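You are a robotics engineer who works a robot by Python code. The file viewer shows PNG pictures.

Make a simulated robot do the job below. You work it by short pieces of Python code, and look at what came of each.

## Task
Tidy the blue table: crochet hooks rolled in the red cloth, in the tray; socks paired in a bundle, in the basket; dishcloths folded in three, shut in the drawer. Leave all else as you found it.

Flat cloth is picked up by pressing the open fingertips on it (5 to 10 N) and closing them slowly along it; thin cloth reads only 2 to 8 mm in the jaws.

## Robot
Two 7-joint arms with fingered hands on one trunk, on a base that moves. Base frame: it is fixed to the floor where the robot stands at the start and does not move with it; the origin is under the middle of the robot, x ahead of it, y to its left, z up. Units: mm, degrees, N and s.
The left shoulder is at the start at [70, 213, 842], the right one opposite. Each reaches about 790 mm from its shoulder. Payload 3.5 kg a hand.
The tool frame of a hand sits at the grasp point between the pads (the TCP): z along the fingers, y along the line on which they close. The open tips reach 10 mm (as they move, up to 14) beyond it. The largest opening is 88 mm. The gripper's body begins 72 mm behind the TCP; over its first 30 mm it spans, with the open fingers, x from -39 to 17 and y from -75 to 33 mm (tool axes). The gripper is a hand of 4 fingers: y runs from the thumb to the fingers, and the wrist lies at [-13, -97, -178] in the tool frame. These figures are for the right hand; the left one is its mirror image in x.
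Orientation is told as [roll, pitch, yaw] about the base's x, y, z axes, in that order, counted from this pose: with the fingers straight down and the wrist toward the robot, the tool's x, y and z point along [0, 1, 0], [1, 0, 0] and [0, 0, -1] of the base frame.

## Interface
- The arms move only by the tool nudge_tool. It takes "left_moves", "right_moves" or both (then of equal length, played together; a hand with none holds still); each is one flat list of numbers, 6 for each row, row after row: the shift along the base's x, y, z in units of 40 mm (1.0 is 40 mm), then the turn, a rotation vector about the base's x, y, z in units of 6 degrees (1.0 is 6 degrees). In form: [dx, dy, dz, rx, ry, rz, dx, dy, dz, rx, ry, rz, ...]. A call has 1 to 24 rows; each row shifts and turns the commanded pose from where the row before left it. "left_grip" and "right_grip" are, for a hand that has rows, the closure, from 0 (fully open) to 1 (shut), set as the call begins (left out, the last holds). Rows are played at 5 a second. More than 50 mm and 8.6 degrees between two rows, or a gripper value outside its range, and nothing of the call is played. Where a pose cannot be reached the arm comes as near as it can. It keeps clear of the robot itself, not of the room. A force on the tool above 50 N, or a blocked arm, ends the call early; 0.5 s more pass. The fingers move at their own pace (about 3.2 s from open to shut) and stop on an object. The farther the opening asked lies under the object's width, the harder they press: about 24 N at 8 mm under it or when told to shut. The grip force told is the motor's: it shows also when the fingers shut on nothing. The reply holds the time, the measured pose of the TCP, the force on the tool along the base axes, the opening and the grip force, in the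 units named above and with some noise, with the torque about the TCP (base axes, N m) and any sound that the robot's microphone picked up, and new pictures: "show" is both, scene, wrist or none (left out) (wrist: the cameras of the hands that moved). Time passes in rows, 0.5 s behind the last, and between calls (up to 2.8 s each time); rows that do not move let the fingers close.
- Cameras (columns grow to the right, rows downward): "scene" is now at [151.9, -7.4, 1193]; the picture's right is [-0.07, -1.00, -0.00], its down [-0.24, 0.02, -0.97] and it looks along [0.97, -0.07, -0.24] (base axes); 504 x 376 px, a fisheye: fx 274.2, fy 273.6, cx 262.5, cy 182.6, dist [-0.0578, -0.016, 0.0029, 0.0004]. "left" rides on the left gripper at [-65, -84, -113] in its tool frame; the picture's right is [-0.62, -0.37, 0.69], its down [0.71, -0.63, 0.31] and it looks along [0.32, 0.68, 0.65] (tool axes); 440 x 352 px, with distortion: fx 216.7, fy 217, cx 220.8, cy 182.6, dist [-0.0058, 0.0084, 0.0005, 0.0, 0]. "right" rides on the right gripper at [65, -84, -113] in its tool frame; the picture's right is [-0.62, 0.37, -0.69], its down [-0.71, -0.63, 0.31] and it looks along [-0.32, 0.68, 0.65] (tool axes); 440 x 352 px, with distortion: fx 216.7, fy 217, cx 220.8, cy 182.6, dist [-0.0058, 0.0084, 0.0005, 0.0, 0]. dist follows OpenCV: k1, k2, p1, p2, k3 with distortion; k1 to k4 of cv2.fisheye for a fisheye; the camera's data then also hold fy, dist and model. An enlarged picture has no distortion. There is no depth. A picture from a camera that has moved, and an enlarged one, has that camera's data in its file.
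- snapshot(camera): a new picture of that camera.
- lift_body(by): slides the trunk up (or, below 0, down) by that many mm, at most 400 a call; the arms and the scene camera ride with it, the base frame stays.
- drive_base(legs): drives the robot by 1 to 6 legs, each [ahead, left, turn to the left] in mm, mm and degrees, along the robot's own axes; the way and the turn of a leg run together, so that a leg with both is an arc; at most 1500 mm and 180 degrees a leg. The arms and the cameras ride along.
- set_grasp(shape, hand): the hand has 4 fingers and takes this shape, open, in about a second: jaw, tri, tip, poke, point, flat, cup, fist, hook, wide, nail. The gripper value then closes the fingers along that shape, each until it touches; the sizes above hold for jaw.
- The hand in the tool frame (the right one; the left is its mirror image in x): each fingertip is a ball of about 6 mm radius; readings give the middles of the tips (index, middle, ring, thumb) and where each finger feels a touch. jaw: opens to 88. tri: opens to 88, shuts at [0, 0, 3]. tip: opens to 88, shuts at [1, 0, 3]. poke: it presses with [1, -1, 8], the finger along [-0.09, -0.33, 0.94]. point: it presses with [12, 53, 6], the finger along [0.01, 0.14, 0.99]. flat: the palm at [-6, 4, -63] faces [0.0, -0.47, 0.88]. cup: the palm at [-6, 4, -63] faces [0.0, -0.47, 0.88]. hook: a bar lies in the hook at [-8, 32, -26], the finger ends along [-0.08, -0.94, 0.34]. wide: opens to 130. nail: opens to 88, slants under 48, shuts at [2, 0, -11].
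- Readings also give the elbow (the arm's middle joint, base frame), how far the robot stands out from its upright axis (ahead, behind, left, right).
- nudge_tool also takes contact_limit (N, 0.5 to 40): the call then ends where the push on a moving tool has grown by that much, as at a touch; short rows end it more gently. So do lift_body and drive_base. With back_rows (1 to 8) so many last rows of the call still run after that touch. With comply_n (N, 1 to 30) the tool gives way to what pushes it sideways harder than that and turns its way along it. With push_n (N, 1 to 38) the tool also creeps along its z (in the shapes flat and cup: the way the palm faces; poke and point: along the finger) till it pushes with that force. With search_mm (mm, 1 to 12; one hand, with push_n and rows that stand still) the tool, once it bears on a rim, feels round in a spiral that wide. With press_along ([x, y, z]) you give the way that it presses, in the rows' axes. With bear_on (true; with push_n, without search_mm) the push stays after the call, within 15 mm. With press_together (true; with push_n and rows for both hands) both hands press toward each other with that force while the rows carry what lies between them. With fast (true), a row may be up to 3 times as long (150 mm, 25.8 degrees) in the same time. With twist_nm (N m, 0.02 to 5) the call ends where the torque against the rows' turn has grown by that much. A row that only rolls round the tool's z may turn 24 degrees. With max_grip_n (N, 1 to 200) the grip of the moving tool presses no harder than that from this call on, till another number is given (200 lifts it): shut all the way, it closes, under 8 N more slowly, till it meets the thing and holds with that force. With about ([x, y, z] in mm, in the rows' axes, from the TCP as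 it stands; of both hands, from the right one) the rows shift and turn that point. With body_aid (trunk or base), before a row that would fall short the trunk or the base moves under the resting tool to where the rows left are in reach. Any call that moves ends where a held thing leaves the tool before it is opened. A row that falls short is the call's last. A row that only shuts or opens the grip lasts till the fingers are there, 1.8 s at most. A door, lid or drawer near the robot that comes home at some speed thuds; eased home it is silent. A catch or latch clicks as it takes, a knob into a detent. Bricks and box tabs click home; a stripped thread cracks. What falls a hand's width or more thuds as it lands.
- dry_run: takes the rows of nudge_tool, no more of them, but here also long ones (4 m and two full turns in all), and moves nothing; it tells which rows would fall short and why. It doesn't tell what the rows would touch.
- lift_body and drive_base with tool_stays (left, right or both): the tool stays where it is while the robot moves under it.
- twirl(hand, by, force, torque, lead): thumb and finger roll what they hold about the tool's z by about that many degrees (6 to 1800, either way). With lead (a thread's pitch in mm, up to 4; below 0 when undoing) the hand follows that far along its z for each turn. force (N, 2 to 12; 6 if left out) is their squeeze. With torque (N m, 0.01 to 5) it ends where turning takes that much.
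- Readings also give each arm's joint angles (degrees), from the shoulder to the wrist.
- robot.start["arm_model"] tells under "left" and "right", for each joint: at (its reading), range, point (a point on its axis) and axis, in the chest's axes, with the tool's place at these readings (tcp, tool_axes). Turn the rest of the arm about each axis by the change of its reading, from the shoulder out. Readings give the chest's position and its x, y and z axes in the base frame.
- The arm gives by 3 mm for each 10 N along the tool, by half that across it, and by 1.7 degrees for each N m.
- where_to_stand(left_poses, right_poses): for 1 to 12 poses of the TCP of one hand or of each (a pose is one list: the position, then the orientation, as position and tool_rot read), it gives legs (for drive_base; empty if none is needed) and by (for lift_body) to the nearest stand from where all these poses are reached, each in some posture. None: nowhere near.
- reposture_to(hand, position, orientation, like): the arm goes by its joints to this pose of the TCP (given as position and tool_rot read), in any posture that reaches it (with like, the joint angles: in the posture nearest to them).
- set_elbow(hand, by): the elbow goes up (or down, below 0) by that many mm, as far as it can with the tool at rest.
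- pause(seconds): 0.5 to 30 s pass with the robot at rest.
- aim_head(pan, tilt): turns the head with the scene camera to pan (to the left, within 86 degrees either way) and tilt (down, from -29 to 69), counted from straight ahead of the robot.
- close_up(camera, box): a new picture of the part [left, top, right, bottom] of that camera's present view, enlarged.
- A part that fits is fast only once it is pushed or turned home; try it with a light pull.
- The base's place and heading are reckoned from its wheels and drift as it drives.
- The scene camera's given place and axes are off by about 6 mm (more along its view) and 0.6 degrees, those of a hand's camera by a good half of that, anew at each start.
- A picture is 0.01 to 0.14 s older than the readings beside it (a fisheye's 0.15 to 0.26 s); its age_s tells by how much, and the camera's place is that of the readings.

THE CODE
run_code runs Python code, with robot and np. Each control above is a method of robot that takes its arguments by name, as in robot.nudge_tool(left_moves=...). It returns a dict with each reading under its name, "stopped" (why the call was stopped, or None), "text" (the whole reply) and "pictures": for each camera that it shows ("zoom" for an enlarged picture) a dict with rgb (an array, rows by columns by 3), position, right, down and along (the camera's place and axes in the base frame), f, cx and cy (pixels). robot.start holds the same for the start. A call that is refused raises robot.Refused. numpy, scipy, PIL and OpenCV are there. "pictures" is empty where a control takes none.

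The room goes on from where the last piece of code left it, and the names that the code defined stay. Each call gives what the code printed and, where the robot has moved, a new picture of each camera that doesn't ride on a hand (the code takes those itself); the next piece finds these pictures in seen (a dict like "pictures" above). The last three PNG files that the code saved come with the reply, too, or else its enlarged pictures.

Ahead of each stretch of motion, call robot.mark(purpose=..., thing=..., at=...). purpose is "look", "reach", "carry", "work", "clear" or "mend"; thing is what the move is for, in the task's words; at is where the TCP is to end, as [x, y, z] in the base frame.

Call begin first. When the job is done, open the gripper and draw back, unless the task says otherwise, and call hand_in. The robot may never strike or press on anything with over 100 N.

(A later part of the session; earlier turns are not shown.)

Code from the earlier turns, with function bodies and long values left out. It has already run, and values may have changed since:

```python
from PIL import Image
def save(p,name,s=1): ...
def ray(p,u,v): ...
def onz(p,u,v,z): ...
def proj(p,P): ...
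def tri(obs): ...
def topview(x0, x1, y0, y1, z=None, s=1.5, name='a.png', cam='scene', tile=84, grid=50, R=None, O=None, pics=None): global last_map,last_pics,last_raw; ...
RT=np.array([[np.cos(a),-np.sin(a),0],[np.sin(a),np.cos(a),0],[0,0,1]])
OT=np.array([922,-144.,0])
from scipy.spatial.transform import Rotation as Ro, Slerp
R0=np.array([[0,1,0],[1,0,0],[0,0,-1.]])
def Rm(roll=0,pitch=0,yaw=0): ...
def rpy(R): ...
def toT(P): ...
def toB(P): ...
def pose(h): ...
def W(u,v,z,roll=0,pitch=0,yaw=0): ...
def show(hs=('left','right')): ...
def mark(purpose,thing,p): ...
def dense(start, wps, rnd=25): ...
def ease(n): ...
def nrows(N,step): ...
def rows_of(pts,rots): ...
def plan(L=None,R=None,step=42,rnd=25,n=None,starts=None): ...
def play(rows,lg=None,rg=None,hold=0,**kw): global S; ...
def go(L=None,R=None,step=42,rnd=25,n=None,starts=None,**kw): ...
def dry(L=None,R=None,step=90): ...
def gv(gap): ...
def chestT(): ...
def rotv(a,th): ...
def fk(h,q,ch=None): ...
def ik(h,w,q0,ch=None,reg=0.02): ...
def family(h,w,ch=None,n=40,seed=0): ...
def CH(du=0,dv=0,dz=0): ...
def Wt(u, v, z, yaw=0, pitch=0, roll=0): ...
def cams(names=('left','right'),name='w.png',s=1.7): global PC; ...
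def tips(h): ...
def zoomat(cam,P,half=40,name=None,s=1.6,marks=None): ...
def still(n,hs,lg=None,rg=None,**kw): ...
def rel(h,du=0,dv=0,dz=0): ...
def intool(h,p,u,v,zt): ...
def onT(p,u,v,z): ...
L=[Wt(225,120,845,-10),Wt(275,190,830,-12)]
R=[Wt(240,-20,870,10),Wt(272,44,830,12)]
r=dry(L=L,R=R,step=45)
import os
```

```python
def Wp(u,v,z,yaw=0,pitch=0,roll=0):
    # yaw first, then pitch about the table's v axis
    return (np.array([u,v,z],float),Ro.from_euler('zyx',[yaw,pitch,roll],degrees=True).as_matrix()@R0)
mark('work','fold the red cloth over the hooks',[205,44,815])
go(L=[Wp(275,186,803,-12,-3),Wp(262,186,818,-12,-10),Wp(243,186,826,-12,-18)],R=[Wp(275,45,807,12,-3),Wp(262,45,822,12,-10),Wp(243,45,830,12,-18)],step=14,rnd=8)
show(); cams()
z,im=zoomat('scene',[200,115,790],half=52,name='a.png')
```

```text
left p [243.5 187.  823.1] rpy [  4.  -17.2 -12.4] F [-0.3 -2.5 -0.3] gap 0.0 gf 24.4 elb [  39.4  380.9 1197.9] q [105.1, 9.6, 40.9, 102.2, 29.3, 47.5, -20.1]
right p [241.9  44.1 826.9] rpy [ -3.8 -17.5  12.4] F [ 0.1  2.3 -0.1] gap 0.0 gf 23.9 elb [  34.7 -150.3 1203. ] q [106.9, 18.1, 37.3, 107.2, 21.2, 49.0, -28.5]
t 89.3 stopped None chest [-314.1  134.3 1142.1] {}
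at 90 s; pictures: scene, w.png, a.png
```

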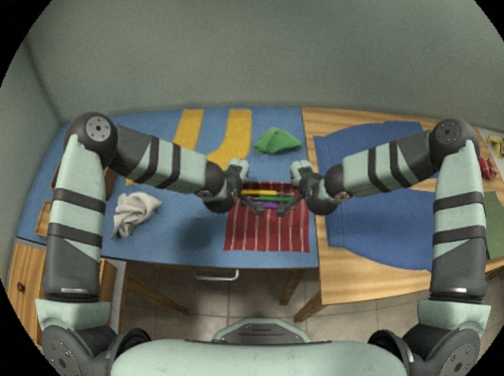

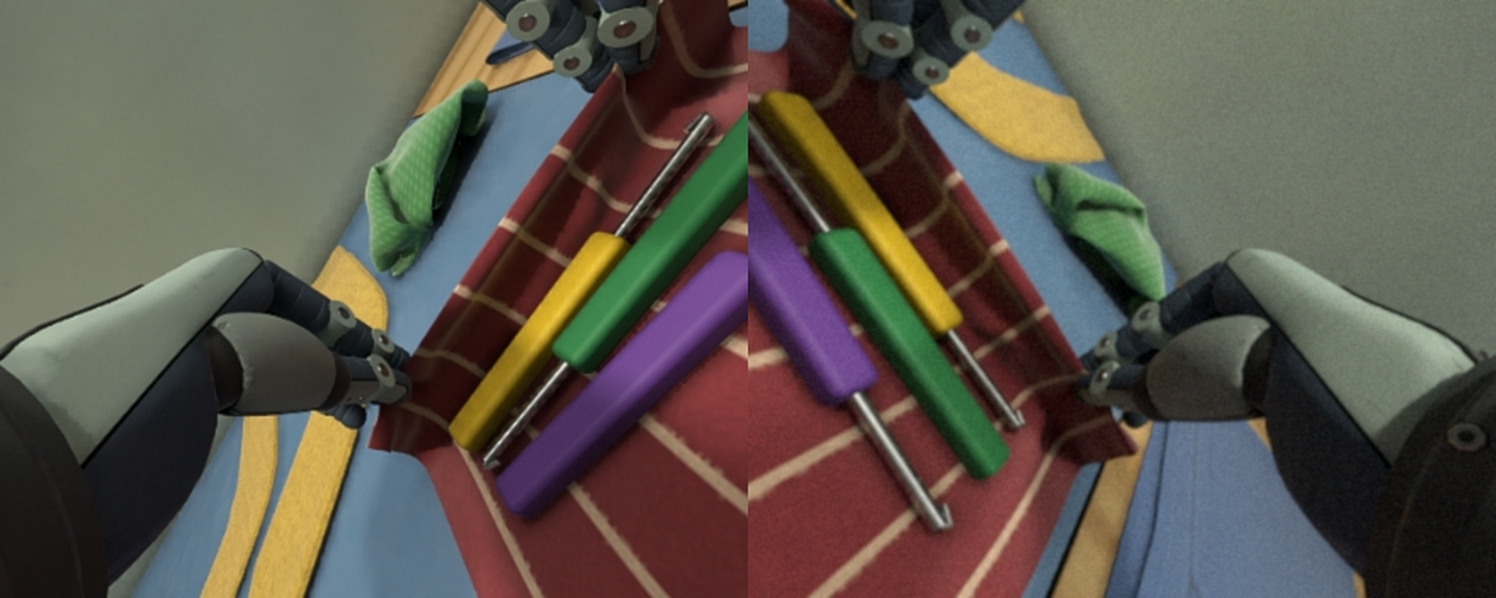

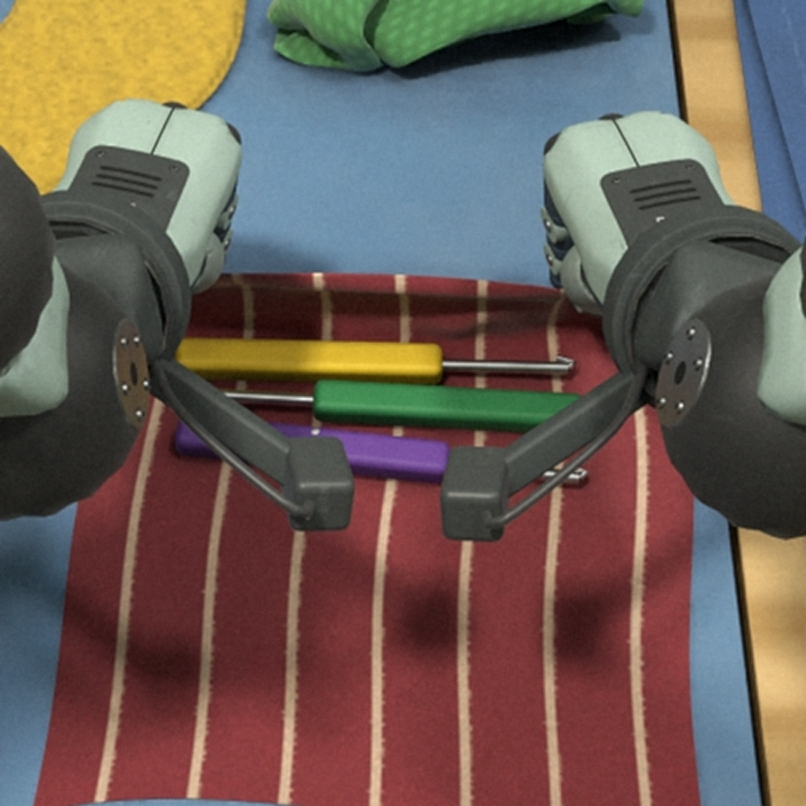

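```python
s=1.7
print('purple',onT(PC['left'],515/s,495/s,787),onT(PC['left'],735/s,275/s,787),'yellow',onT(PC['left'],465/s,437/s,787),onT(PC['left'],610/s,243/s,787))
L=[Wp(215,185.5,822,-12,-28),Wp(192,185.5,814,-12,-38),Wp(178,185.5,804,-12,-44)]
R=[Wp(215,45.5,826,12,-28),Wp(192,45.5,818,12,-38),Wp(178,45.5,808,12,-44)]
r=dry(L=L,R=R,step=20)
if 'short' not in r['text']:
    go(L=L,R=R,step=16,rnd=8,contact_limit=8)
show(); cams()
z,im=zoomat('scene',[200,115,790],half=52,name='a.png')
```

```text
purple [194.7 188.1 787. ] [185.6  98.4 787. ] yellow [226.9 190.7 787. ] [226.6  97.5 787. ]
every row is in reach
left fingertips at the last pose, as now bent (base frame): [[1086.0, 53.0, 804.0], [1083.0, 68.0, 804.0], [1079.0, 83.0, 806.0], [1079.0, 60.0, 799.0]]
right fingertips at the last pose, as now bent (base frame): [[1097.0, -75.0, 806.0], [1101.0, -88.0, 807.0], [1099.0, -104.0, 810.0], [1094.0, -82.0, 802.0]]
left p [177.6 185.  803.9] rpy [ 11.7 -43.  -16.7] F [-0.7 -1.  -0.5] gap 0.0 gf 24.1 elb [  46.1  348.  1119. ] q [90.1, 2.7, 34.0, 109.6, 28.9, 97.0, -15.1]
right p [178.   45.7 807.5] rpy [-11.3 -42.6  16.5] F [0.2 0.5 0.5] gap 0.0 gf 23.6 elb [  49.3  -56.4 1153. ] q [97.6, -2.2, 15.4, 114.7, 0.5, 96.9, -23.2]
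t 93.4 stopped None chest [-314.3  134.4 1142.1] {}
at 93 s; pictures: scene, w.png, a.png
```

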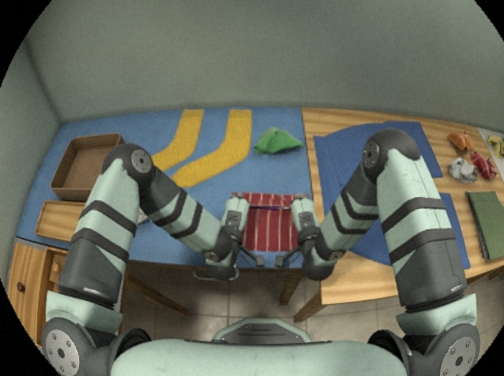

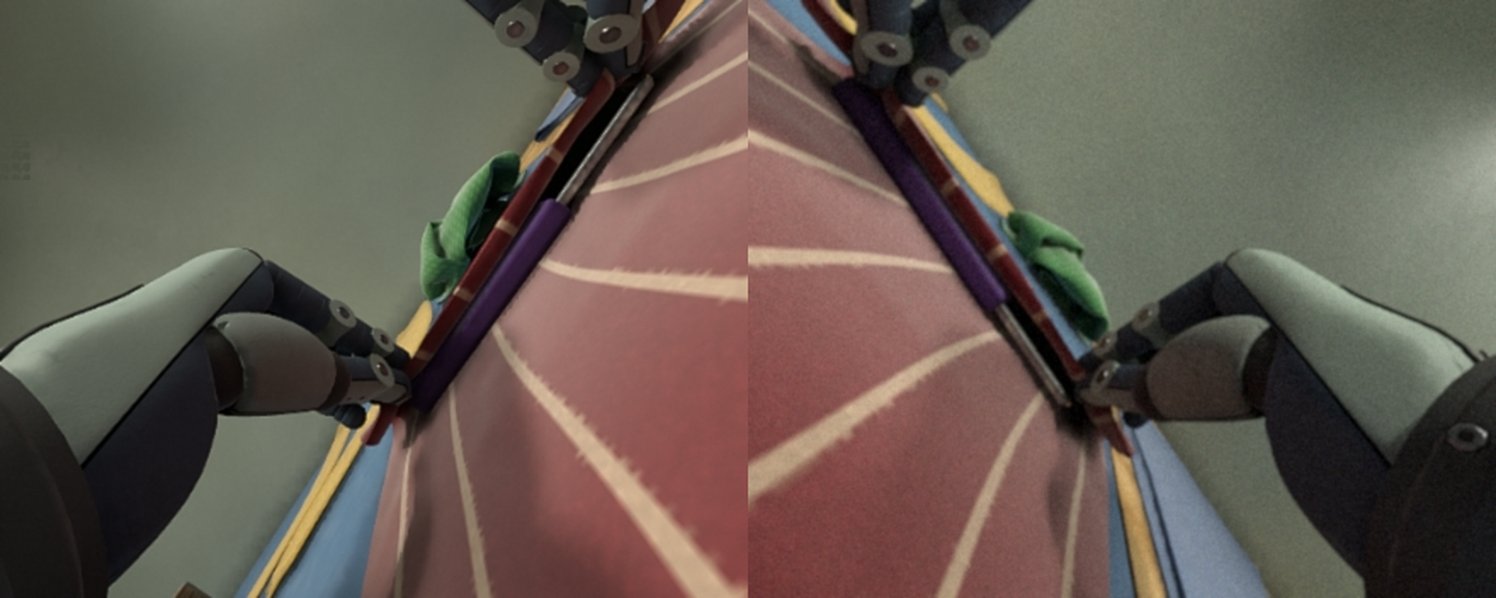

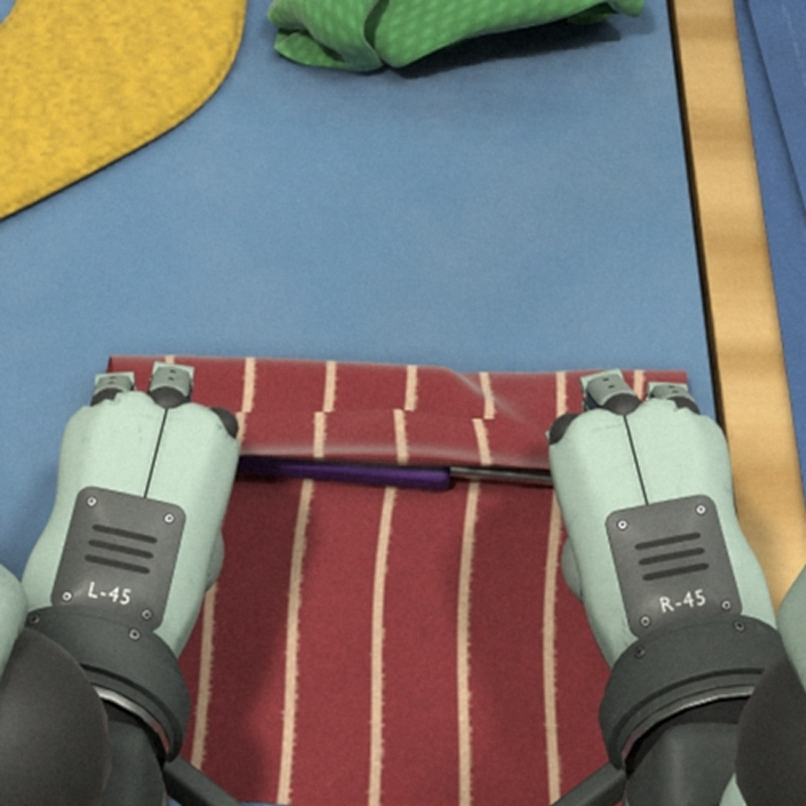

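```python
go(L=[Wp(162,185.5,801,-12,-44)],R=[Wp(162,45.5,804,12,-44)],step=6,contact_limit=8)
show()
still(4,['left','right'],lg=gv(18),rg=gv(18))
mark('clear','red cloth',[135,45,835])
go(L=[Wp(145,187,806,-12,-42),Wp(135,200,840,-12,-30)],R=[Wp(145,44,809,12,-42),Wp(135,35,842,12,-30)],step=16,rnd=8)
show(); cams()
z,im=zoomat('scene',[200,115,790],half=52,name='a.png')
```

```text
left p [162.2 185.8 800.7] rpy [ 10.9 -43.  -16.2] F [-0.9 -2.1 -0.5] gap 0.0 gf 23.8 elb [  44.5  351.5 1110.9] q [88.5, 3.4, 34.4, 111.5, 28.5, 100.0, -15.9]
right p [162.1  44.6 803.6] rpy [-11.4 -43.   16.6] F [0.2 1.2 0.5] gap 0.0 gf 24.3 elb [  48.9  -53.1 1144.9] q [95.9, -2.8, 15.1, 116.2, 0.5, 100.6, -22.9]
t 95.2 stopped None chest [-314.4  134.5 1142.1] {}
left p [134.9 199.9 839.8] rpy [  7.  -29.  -13.7] F [-0.4 -0.4 -0.4] gap 19.6 gf 0.1 elb [  26.8  452.6 1124.8] q [90.2, 24.7, 52.5, 127.7, 27.2, 87.9, -38.7]
right p [135.1  35.4 843. ] rpy [ -7.1 -29.2  14.2] F [-0.2 -0.2  0.7] gap 19.2 gf 0.1 elb [  38.1 -127.5 1205.8] q [108.0, 12.4, 22.5, 131.6, -3.8, 86.1, -38.3]
t 98.8 stopped None chest [-314.6  134.8 1141.3] {}
at 99 s; pictures: scene, w.png, a.png
```

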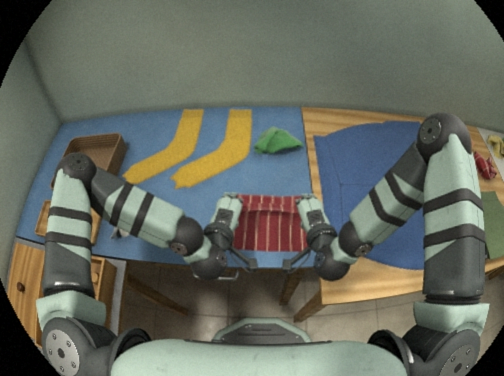

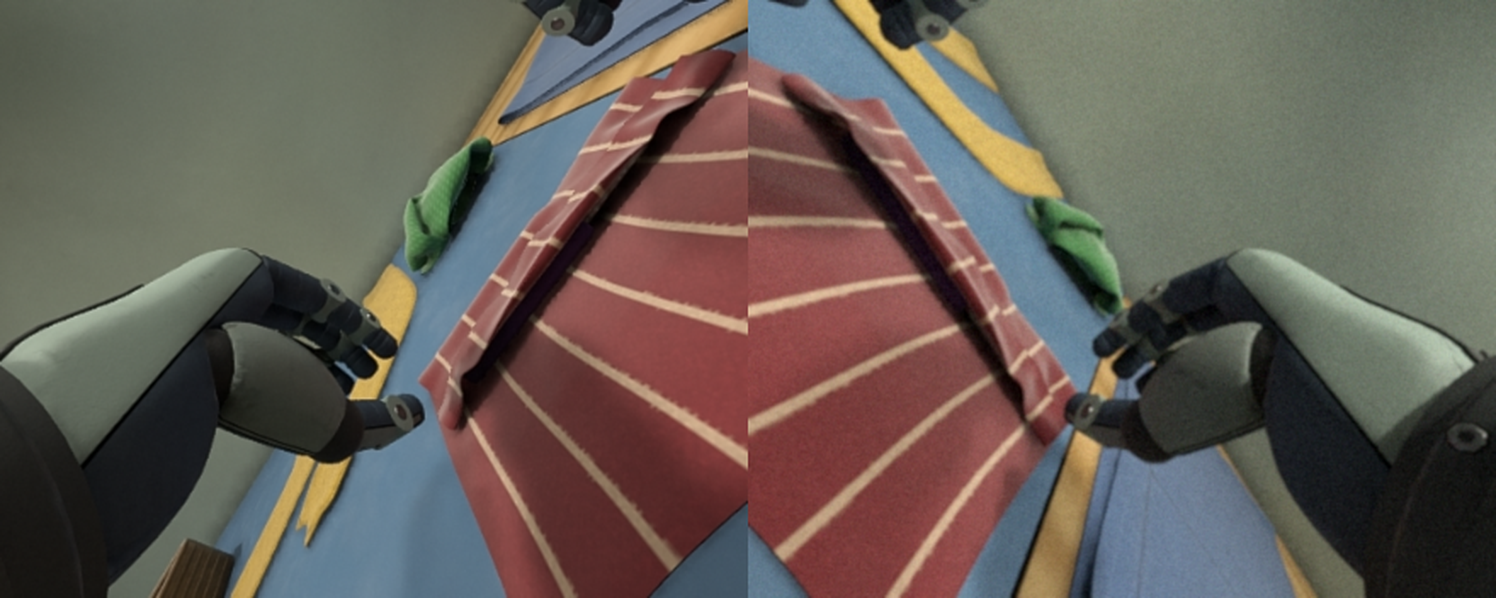

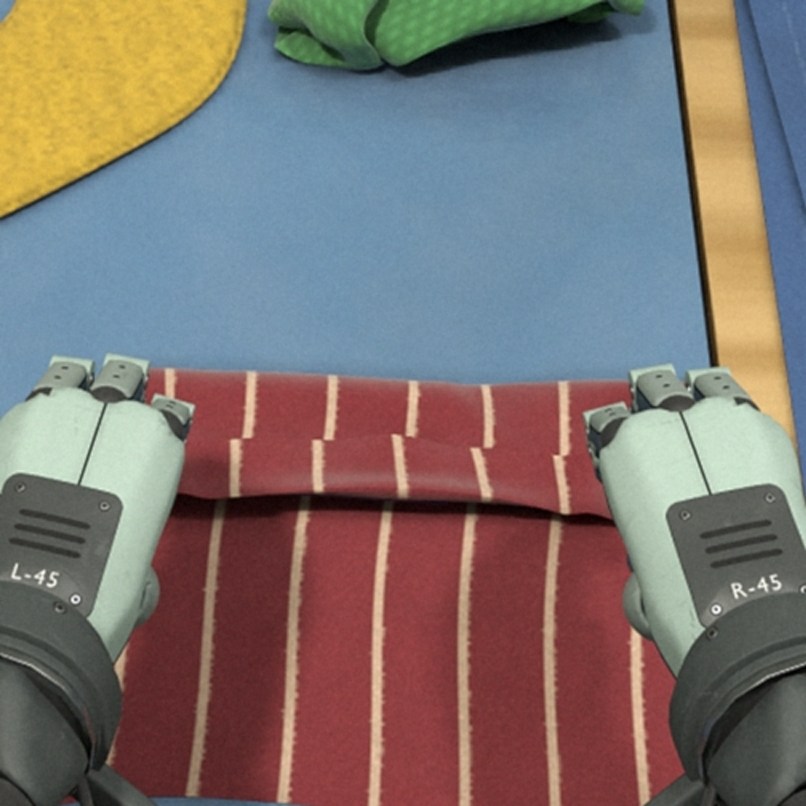

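```python
_=topview(0,260,-20,260,z=782,s=3.3,R=RT,O=OT,tile=64,name='a.png',grid=20)
_=topview(100,260,-20,260,z=795,s=3.3,R=RT,O=OT,tile=0,name='b.png',grid=20,cam='left')
dry(L=[Wp(76,187,830,-12,0),Wp(76,187,790,-12,0),Wp(160,187,870,-12,10),Wp(240,187,795,-12,30)],R=[Wp(76,44,830,12,0),Wp(76,44,793,12,0),Wp(160,44,870,12,10),Wp(240,44,795,12,30)],step=30)
```

```text
left hand would fall short: row 11, 12, 13, 14, 15, 16 (row 11: joint 3, 7 at its end (1 is at the shoulder); short by 20.0 mm and 2.0 degrees; another posture of the arm reaches the last pose; with body_aid the robot looks for a place from which the rows are in reach)
right hand would fall short: row 9, 10, 11, 12, 13, 14, 15, 16 (row 9: joint 3, 7 at its end (1 is at the shoulder); short by 10.0 mm and 1.0 degrees; another posture of the arm reaches the last pose; with body_aid the robot looks for a place from which the rows are in reach)
left fingertips at the last pose, as now bent (base frame): [[1153.0, 59.0, 785.0], [1155.0, 73.0, 783.0], [1157.0, 87.0, 785.0], [1127.0, 68.0, 801.0]]
right fingertips at the last pose, as now bent (base frame): [[1166.0, -67.0, 785.0], [1170.0, -80.0, 784.0], [1175.0, -94.0, 785.0], [1142.0, -81.0, 801.0]]
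at 99 s; pictures: scene, a.png, b.png
```

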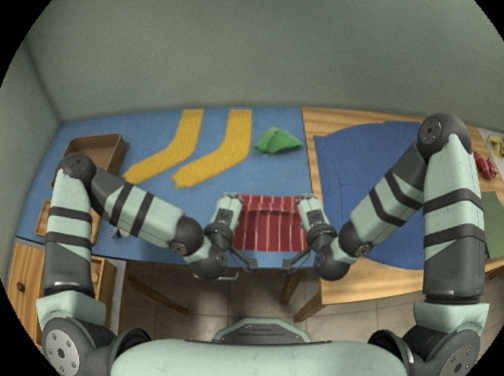

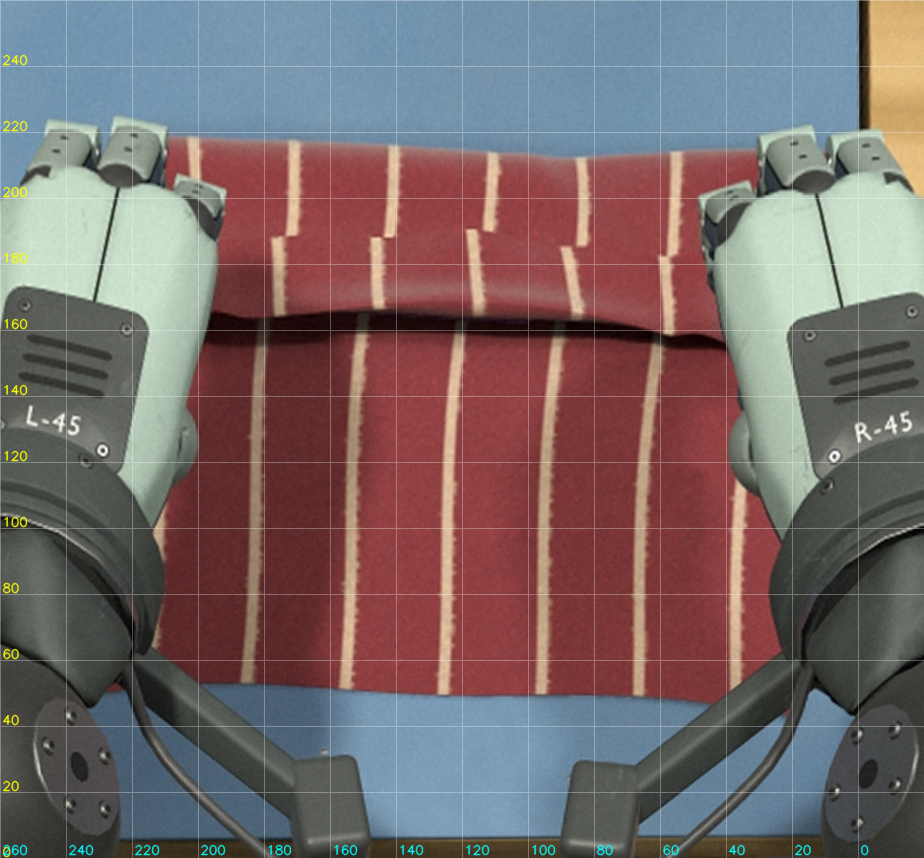

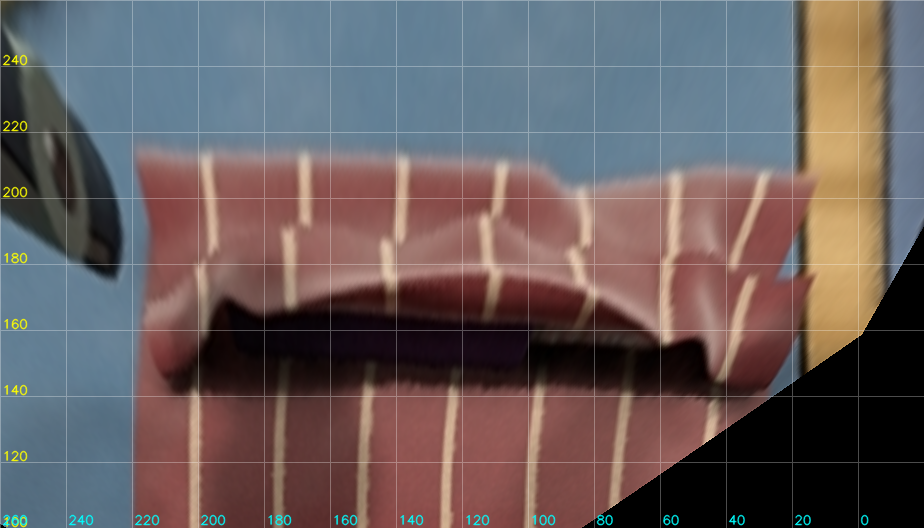

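```python
L=[Wp(105,290,850,-15,0)]
R=[Wp(150,90,850,5,-10),Wp(163,127,822,0,8)]
r=dry(L=L,R=R,step=25)
if 'short' not in r['text']:
    mark('work','smooth the red cloth over the hooks',[163,127,810])
    go(L=L,R=R,lg=gv(27),rg=gv(27),step=28)
    go(R=[Wp(163,127,806,0,8)],step=2,contact_limit=1.0)
show(); print(tips('right')); cams()
z,im=zoomat('left',[180,118,795],half=70,name='a.png',marks=tips('right'))
```

```text
every row is in reach
left fingertips at the last pose, as now bent (base frame): [[1011.0, 148.0, 847.0], [1014.0, 161.0, 847.0], [1016.0, 175.0, 850.0], [981.0, 158.0, 848.0]]
right fingertips at the last pose, as now bent (base frame): [[1085.0, 5.0, 817.0], [1086.0, -9.0, 817.0], [1088.0, -23.0, 820.0], [1055.0, -3.0, 822.0]]
left p [104.6 289.7 850. ] rpy [ -0.1  -0.2 -15. ] F [-0.  -0.1  0. ] gap 27.2 gf 0.0 elb [ -56.1  565.7 1090.9] q [74.2, 52.4, 97.3, 131.8, 70.8, 42.8, -36.6]
right p [162.5 126.9 806.8] rpy [ 0.1  8.  -0.1] F [ 0.4 -0.2  0.5] gap 26.8 gf 0.1 elb [-96.3 -85.5 887. ] q [26.5, 5.7, 134.1, 102.7, -16.1, 97.1, -149.3]
t 104.4 stopped None chest [-314.9  135.7 1142.1] {}
[[181.2 132.  802. ]
 [181.2 118.3 801.5]
 [182.4 103.9 804. ]
 [142.4 127.1 807.5]]
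at 104 s; pictures: scene, w.png, a.png
```

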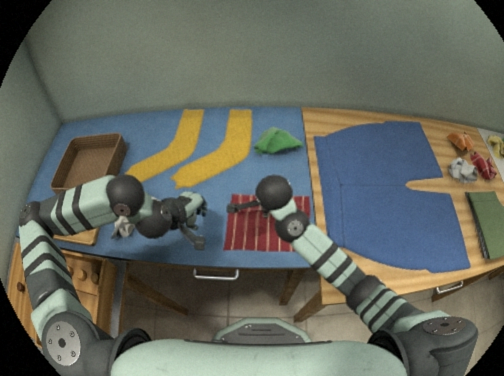

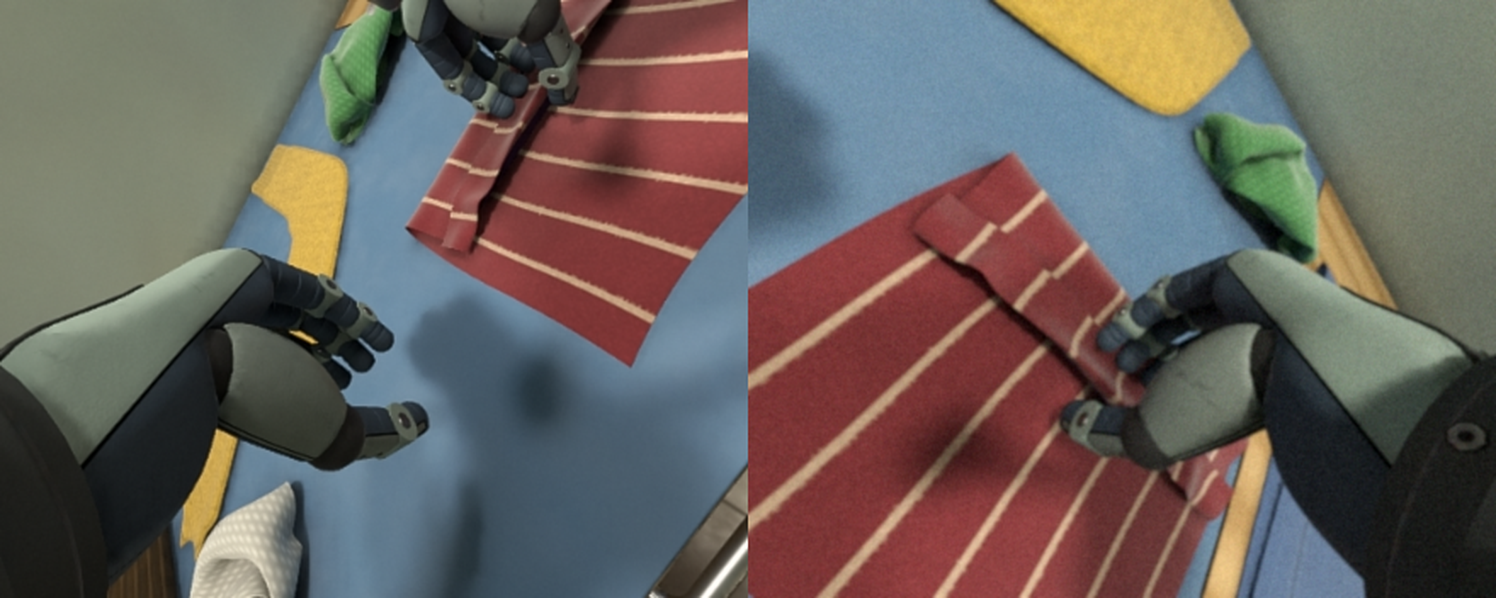

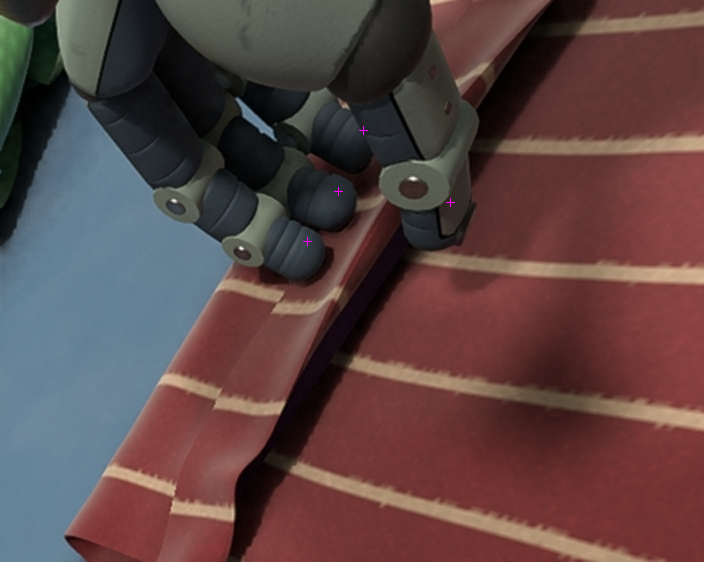

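```python
go(R=[Wp(162,127,805.5,0,8),Wp(146,127,805.5,0,8),Wp(138,127,802,0,8),Wp(133,127,796,0,8),Wp(120,127,794.5,0,8)],step=5,rnd=2,contact_limit=6)
show(['right']); cams()
z,im=zoomat('left',[170,118,795],half=90,name='a.png')
```

```text
STOPPED: stopped in row 10 (right hand): the force on the tool changed by as much as was asked; the commanded pose now lies on the row's line, as far along as the tool got
right p [131.8 127.3 798. ] rpy [ 0.   7.6 -0.1] F [-1.2 -0.1  3.4] gap 27.6 gf 0.1 elb [-106.4 -105.6  882.1] q [24.8, 9.9, 128.6, 108.3, -16.7, 98.1, -144.0]
t 106.9 stopped stopped in row 10 (right hand): the force on the tool changed by as much as was asked; the commanded pose now lies on the row's line, as far along as the tool got chest [-315.7  135.6 1142. ] {'right_touch': [None, [-9.3, 31.7, 1.1], None, None]}
at 107 s; pictures: scene, w.png, a.png
```

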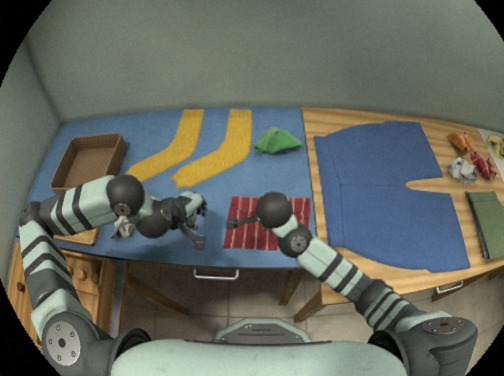

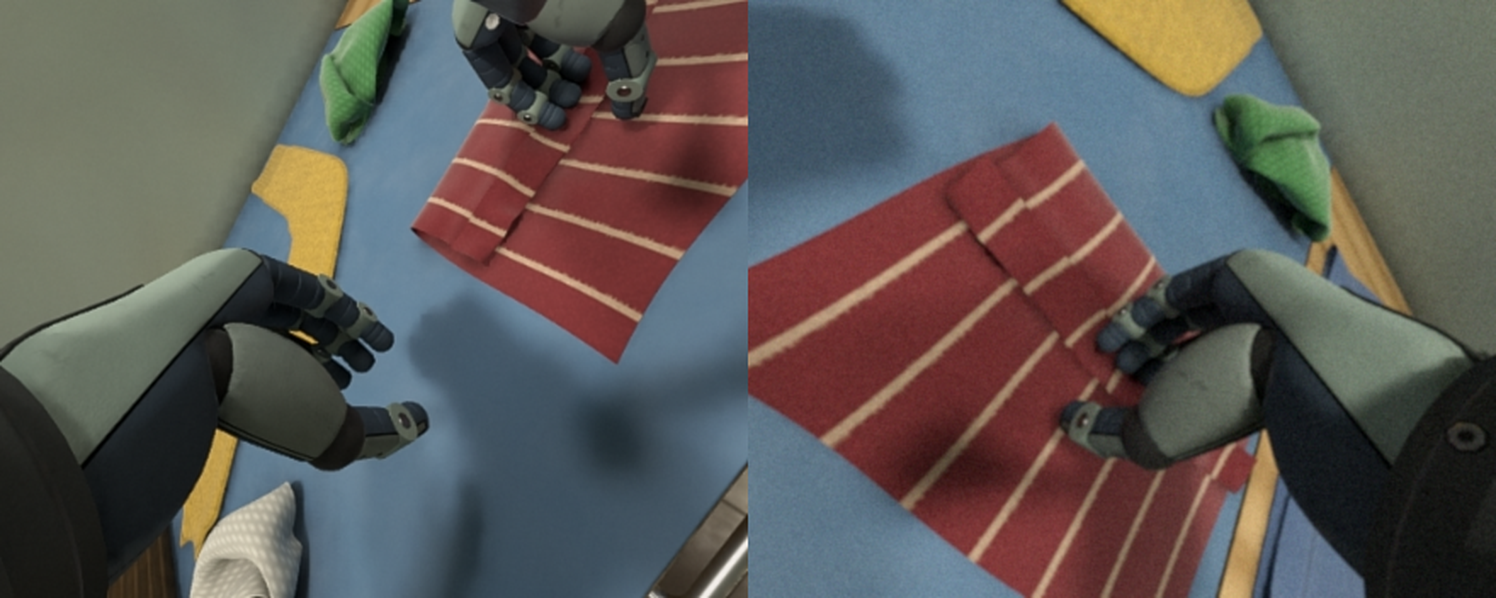

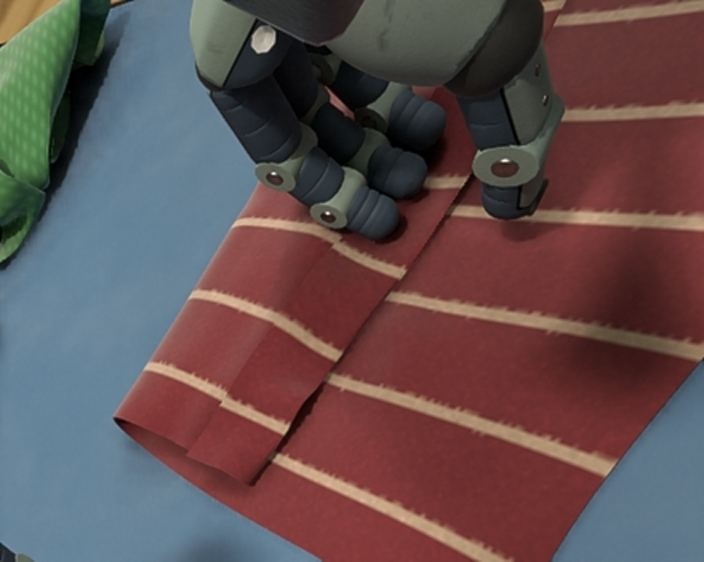

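```python
mark('clear','red cloth',[126,127,862])
go(R=[rel('right',-6,0,4)],step=8)
S=robot.lift_body(by=60)
S=robot.set_grasp(shape='tip',hand='left'); S=robot.set_grasp(shape='tip',hand='right')
show(); print(S['left_fingertips'],S['right_fingertips'])
cams()
_=topview(0,260,-20,260,z=782,s=3.3,R=RT,O=OT,tile=64,name='a.png',grid=20)
dry(L=[Wp(62,205,830,-80,0),Wp(62,205,790,-80,0),Wp(150,195,860,-80,10),Wp(230,195,795,-80,30)],R=[Wp(58,35,830,80,0),Wp(58,35,793,80,0),Wp(150,45,860,80,10),Wp(230,45,795,80,30)],step=30)
```

```text
left p [104.8 289.3 909.9] rpy [ -0.1  -0.2 -15. ] F [0.2 0.1 0.2] gap 80.8 gf 0.0 elb [ -55.2  565.6 1151.1] q [74.2, 52.4, 97.3, 131.8, 70.7, 42.9, -36.7]
right p [125.7 127.2 859.3] rpy [-0.   8.2 -0.1] F [ 0.1 -0.4  0.5] gap 80.8 gf 0.0 elb [-108.4 -106.5  942. ] q [24.3, 10.0, 128.8, 109.4, -15.5, 99.2, -142.9]
t 110.6 stopped None chest [-315.1  135.6 1202.3] {}
[[-0.4, 48.9, 2.3], [7.9, -2.8, -40.0], [21.6, -6.4, -45.6], [-0.4, -51.1, 0.7]] [[0.3, 48.6, 2.0], [-7.2, -3.3, -36.2], [-20.2, -6.0, -43.1], [0.8, -49.4, 2.4]]
Traceback (most recent call last):
  File "code33", line 9, in <module>
    dry(L=[Wp(62,205,830,-80,0),Wp(62,205,790,-80,0),Wp(150,195,860,-80,10),Wp(230,195,795,-80,30)],R=[Wp(58,35,830,80,0),Wp(58,35,793,80,0),Wp(150,45,860,80,10),Wp(230,45,795,80,30)],step=30)
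    ~~~^^^^^^^^^^^^^^^^^^^^^^^^^^^^^^^^^^^^^^^^^^^^^^^^^^^^^^^^^^^^^^^^^^^^^^^^^^^^^^^^^^^^^^^^^^^^^^^^^^^^^^^^^^^^^^^^^^^^^^^^^^^^^^^^^^^^^^^^^^^^^^^^^^^^^^^^^^^^^^^^^^^^^^^^^^^^^^^^^^^^^^^^^
  File "code10", line 68, in dry
    r=robot.dry_run(**{h+'_moves':[x for q in rr for x in q] for h,rr in rows.items()})
Refused: moves must be a list of 6 to 144 entries
at 113 s; pictures: scene, w.png, a.png
```

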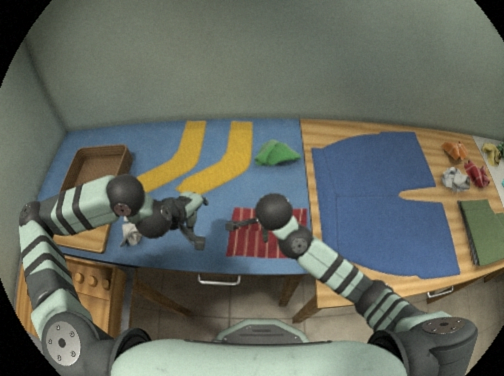

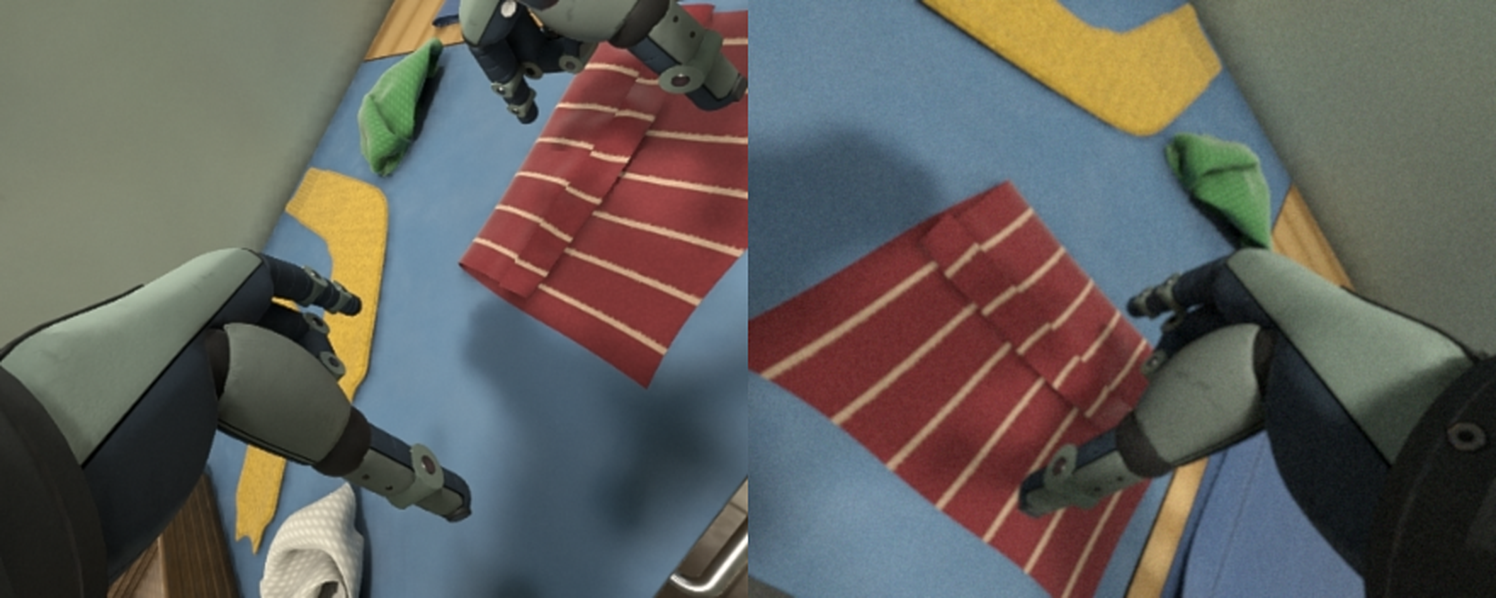

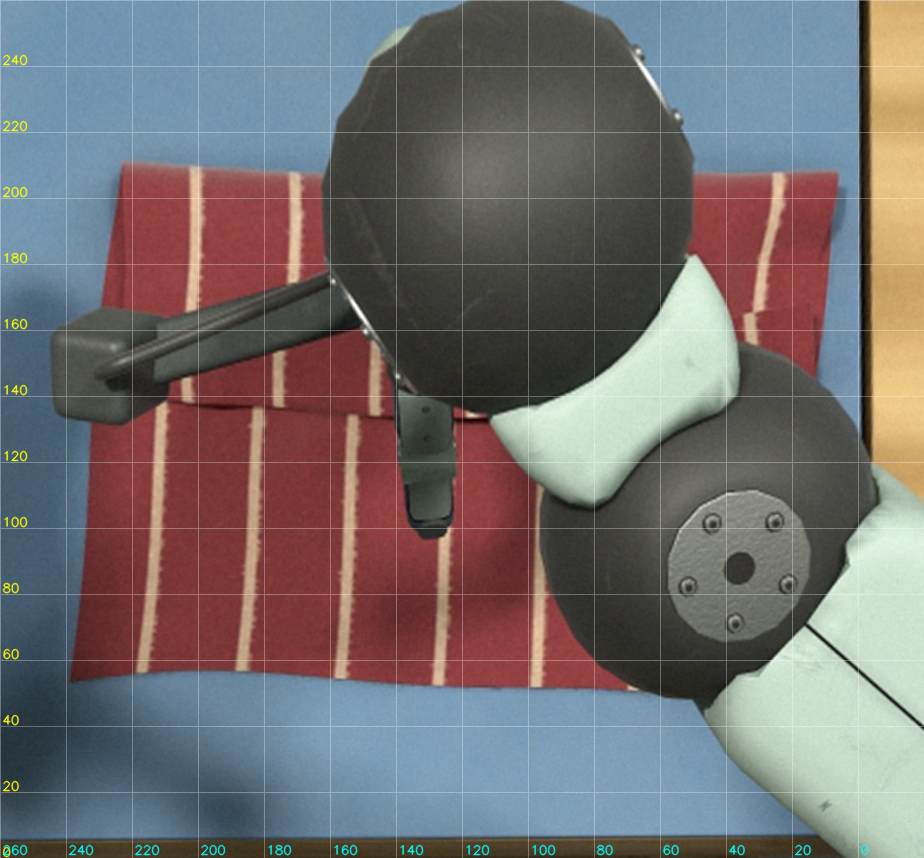

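```python
def dry(L=None,R=None,step=60,quiet=False):
    rows=plan(L,R,step)
    if len(next(iter(rows.values())))>24: rows=plan(L,R,n=24)
    r=robot.dry_run(**{h+'_moves':[x for q in rr for x in q] for h,rr in rows.items()})
    t='\n'.join(l for l in r['text'].split('\n') if 'fingertips' not in l); print(t[:700])
    return 'short' not in t
L=[Wp(64,211,835,-85,0)];R=[Wp(60,36,835,85,0)]
ok=dry(L=L+[Wp(64,211,790,-85,0),Wp(150,195,905,-85,0),Wp(245,195,795,-85,20)],R=R+[Wp(60,36,793,85,0),Wp(150,45,905,85,0),Wp(245,45,795,85,20)])
for h,w in (('left',L[0]),('right',R[0])): family(h,w,n=20)
```

```text
left hand would fall short: row 15 (row 15: the arm is stretched; short by 18.0 mm and 2.0 degrees; the last pose is in reach with the trunk moved by -50.0 mm; with body_aid the robot looks for a place from which the rows are in reach)
right hand would fall short: row 3, 4, 5, 6, 7, 8, 9, 10, 11, 12, 13, 14, 15 (row 3: joint 3, 7 at its end (1 is at the shoulder); short by 8.0 mm and 6.0 degrees; the last pose is in reach with the trunk moved by -50.0 mm; with body_aid the robot looks for a place from which the rows are in reach)
   [  61.   46.   99.  111.   52.    6. -122.] elb [ -50.  541. 1095.] margin 32
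   [  85.   43.   66.  112.   30.    1. -113.] elb [ -20.  534. 1168.] margin 32
   [  99.   36.   43.  113.   13.   -2. -106.] elb [   2.  507. 1219.] margin 31
   [111.  16.  17. 113. -16.  -1. -94.] elb [  27.  428. 1278.] margin 31
   [111. -15. -15. 110. -55.   7. -79.] elb [  29.  284. 1280.] margin 8
   [  57.   51.  104.  113.   53.    4. -124.] elb [ -67. -287. 1095.] margin 31
   [  72.   52.   82.  114.   41.    1. -120.] elb [ -49. -288. 1137.] margin 30
   [  97.   43.   45.  115.   16.   -2. -111.] elb [ -14. -261. 1213.] margin 29
   [110. -11. -18. 112. -57.   6. -84.] elb [  37.  -28. 1278.] margin 12
   [112.  20.  12. 115. -18.  -2. -98.] elb [  25. -169. 1282.] margin 29
at 115 s; pictures: scene
```

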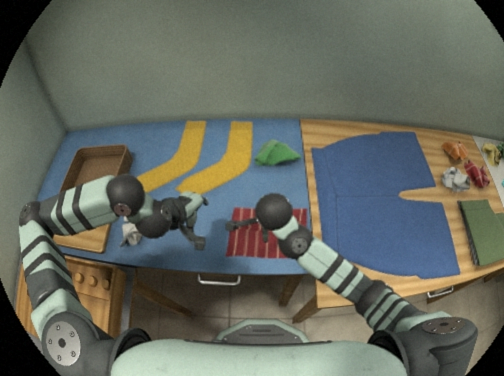

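```python
def jpath(h,w,like):
    q1,e=ik(h,w,np.array(like,float),reg=0.01); q0=np.array(S[h+'_joint angles'])
    print('q1',q1,'err',round(e,2))
    for t in np.linspace(0,1,9):
        p,R,J=fk(h,q0+t*(q1-q0)); print('  tcp',np.round(p),'rpy',np.round(rpy(R)),'elb',np.round(J[3]),'wr',np.round(J[5]))
    return q1
def repo(h,w,like):
    global S
    S=robot.reposture_to(hand=h,position=[float(x) for x in toB(w[0])],orientation=[float(x) for x in rpy(RT@w[1])],like=[float(x) for x in like])
    if S['stopped']: print('STOPPED',S['stopped'])
qR=jpath('right',Wp(60,36,850,85,0),[72,52,82,114,41,1,-120])
```

```text
q1 [  74.1   52.3   83.1  115.7   42.5    0.8 -118. ] err 0.0
  tcp [125. 128. 861.] rpy [ 0.  8. -0.] elb [-108. -105.  942.] wr [  53.  115. 1050.]
  tcp [165. 139. 886.] rpy [-4. -6. 11.] elb [ -84. -130.  960.] wr [  51.  116. 1052.]
  tcp [186. 154. 906.] rpy [ -9. -16.  24.] elb [ -64. -155.  982.] wr [  49.  110. 1048.]
  tcp [190. 168. 914.] rpy [-15. -21.  39.] elb [ -48. -179. 1007.] wr [  50.   97. 1042.]
  tcp [180. 171. 909.] rpy [-20. -21.  54.] elb [ -37. -204. 1035.] wr [  52.   76. 1035.]
  tcp [160. 159. 894.] rpy [-20. -17.  66.] elb [ -32. -227. 1063.] wr [  56.   49. 1029.]
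  tcp [133. 131. 874.] rpy [-17. -11.  75.] elb [ -32. -250. 1091.] wr [  61.   16. 1025.]
  tcp [ 99.  88. 858.] rpy [-10.  -5.  81.] elb [ -38. -271. 1119.] wr [  64.  -22. 1025.]
  tcp [ 60.  36. 850.] rpy [-0. -0. 85.] elb [ -49. -291. 1144.] wr [  64.  -62. 1028.]
at 115 s; pictures: none, as the robot has not moved
```

```python
mark('reach','near corners of the red cloth',[60,36,793])
repo('right',Wp(60,36,850,85,0),qR)
go(L=[Wp(64,211,825,-85,0)],R=[Wp(60,36,828,85,0)],lg=0.67,rg=0.67)
show(); cams(); print(tips('left'),tips('right'))
def two(x0,x1,yl,yr,w=160,z=781,s=4,name='a.png',xr=None):
    a=topview(x0,x1,yl-w/2,yl+w/2,z=z,s=s,R=RT,O=OT,tile=0,name=name,cam='left',grid=20)
    xr=xr or (x0,x1)
    b=topview(xr[0],xr[1],yr-w/2,yr+w/2,z=z,s=s,R=RT,O=OT,tile=0,name=name,cam='right',grid=20)
    Image.fromarray(np.hstack([a,b])).save(name)
two(20,220,190,50)
```

```text
left p [ 64.  211.5 824.6] rpy [  0.   -0.1 -84.8] F [ 0.1 -0.   0.3] gap 30.4 gf 0.2 elb [ -47.5  542.8 1107.1] q [64.6, 46.2, 91.4, 110.7, 45.8, 4.9, -121.4]
right p [ 59.9  35.8 828.6] rpy [ 0.   0.  85.1] F [ 0.2 -0.3  0.3] gap 30.0 gf 0.1 elb [ -52. -289. 1128.] q [69.5, 51.4, 84.8, 113.5, 41.9, 2.3, -121.4]
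t 120.8 stopped None chest [-314.8  134.3 1202.3] {}
[[ 65.4 192.7 821.7]
 [ 71.6 215.1 864.6]
 [ 84.9 220.  870.2]
 [ 62.1 232.7 821.7]] [[ 61.1  56.5 825.6]
 [ 68.1  32.1 868.8]
 [ 80.8  28.1 875. ]
 [ 58.1  15.  826.6]]
at 121 s; pictures: scene, w.png, a.png
```

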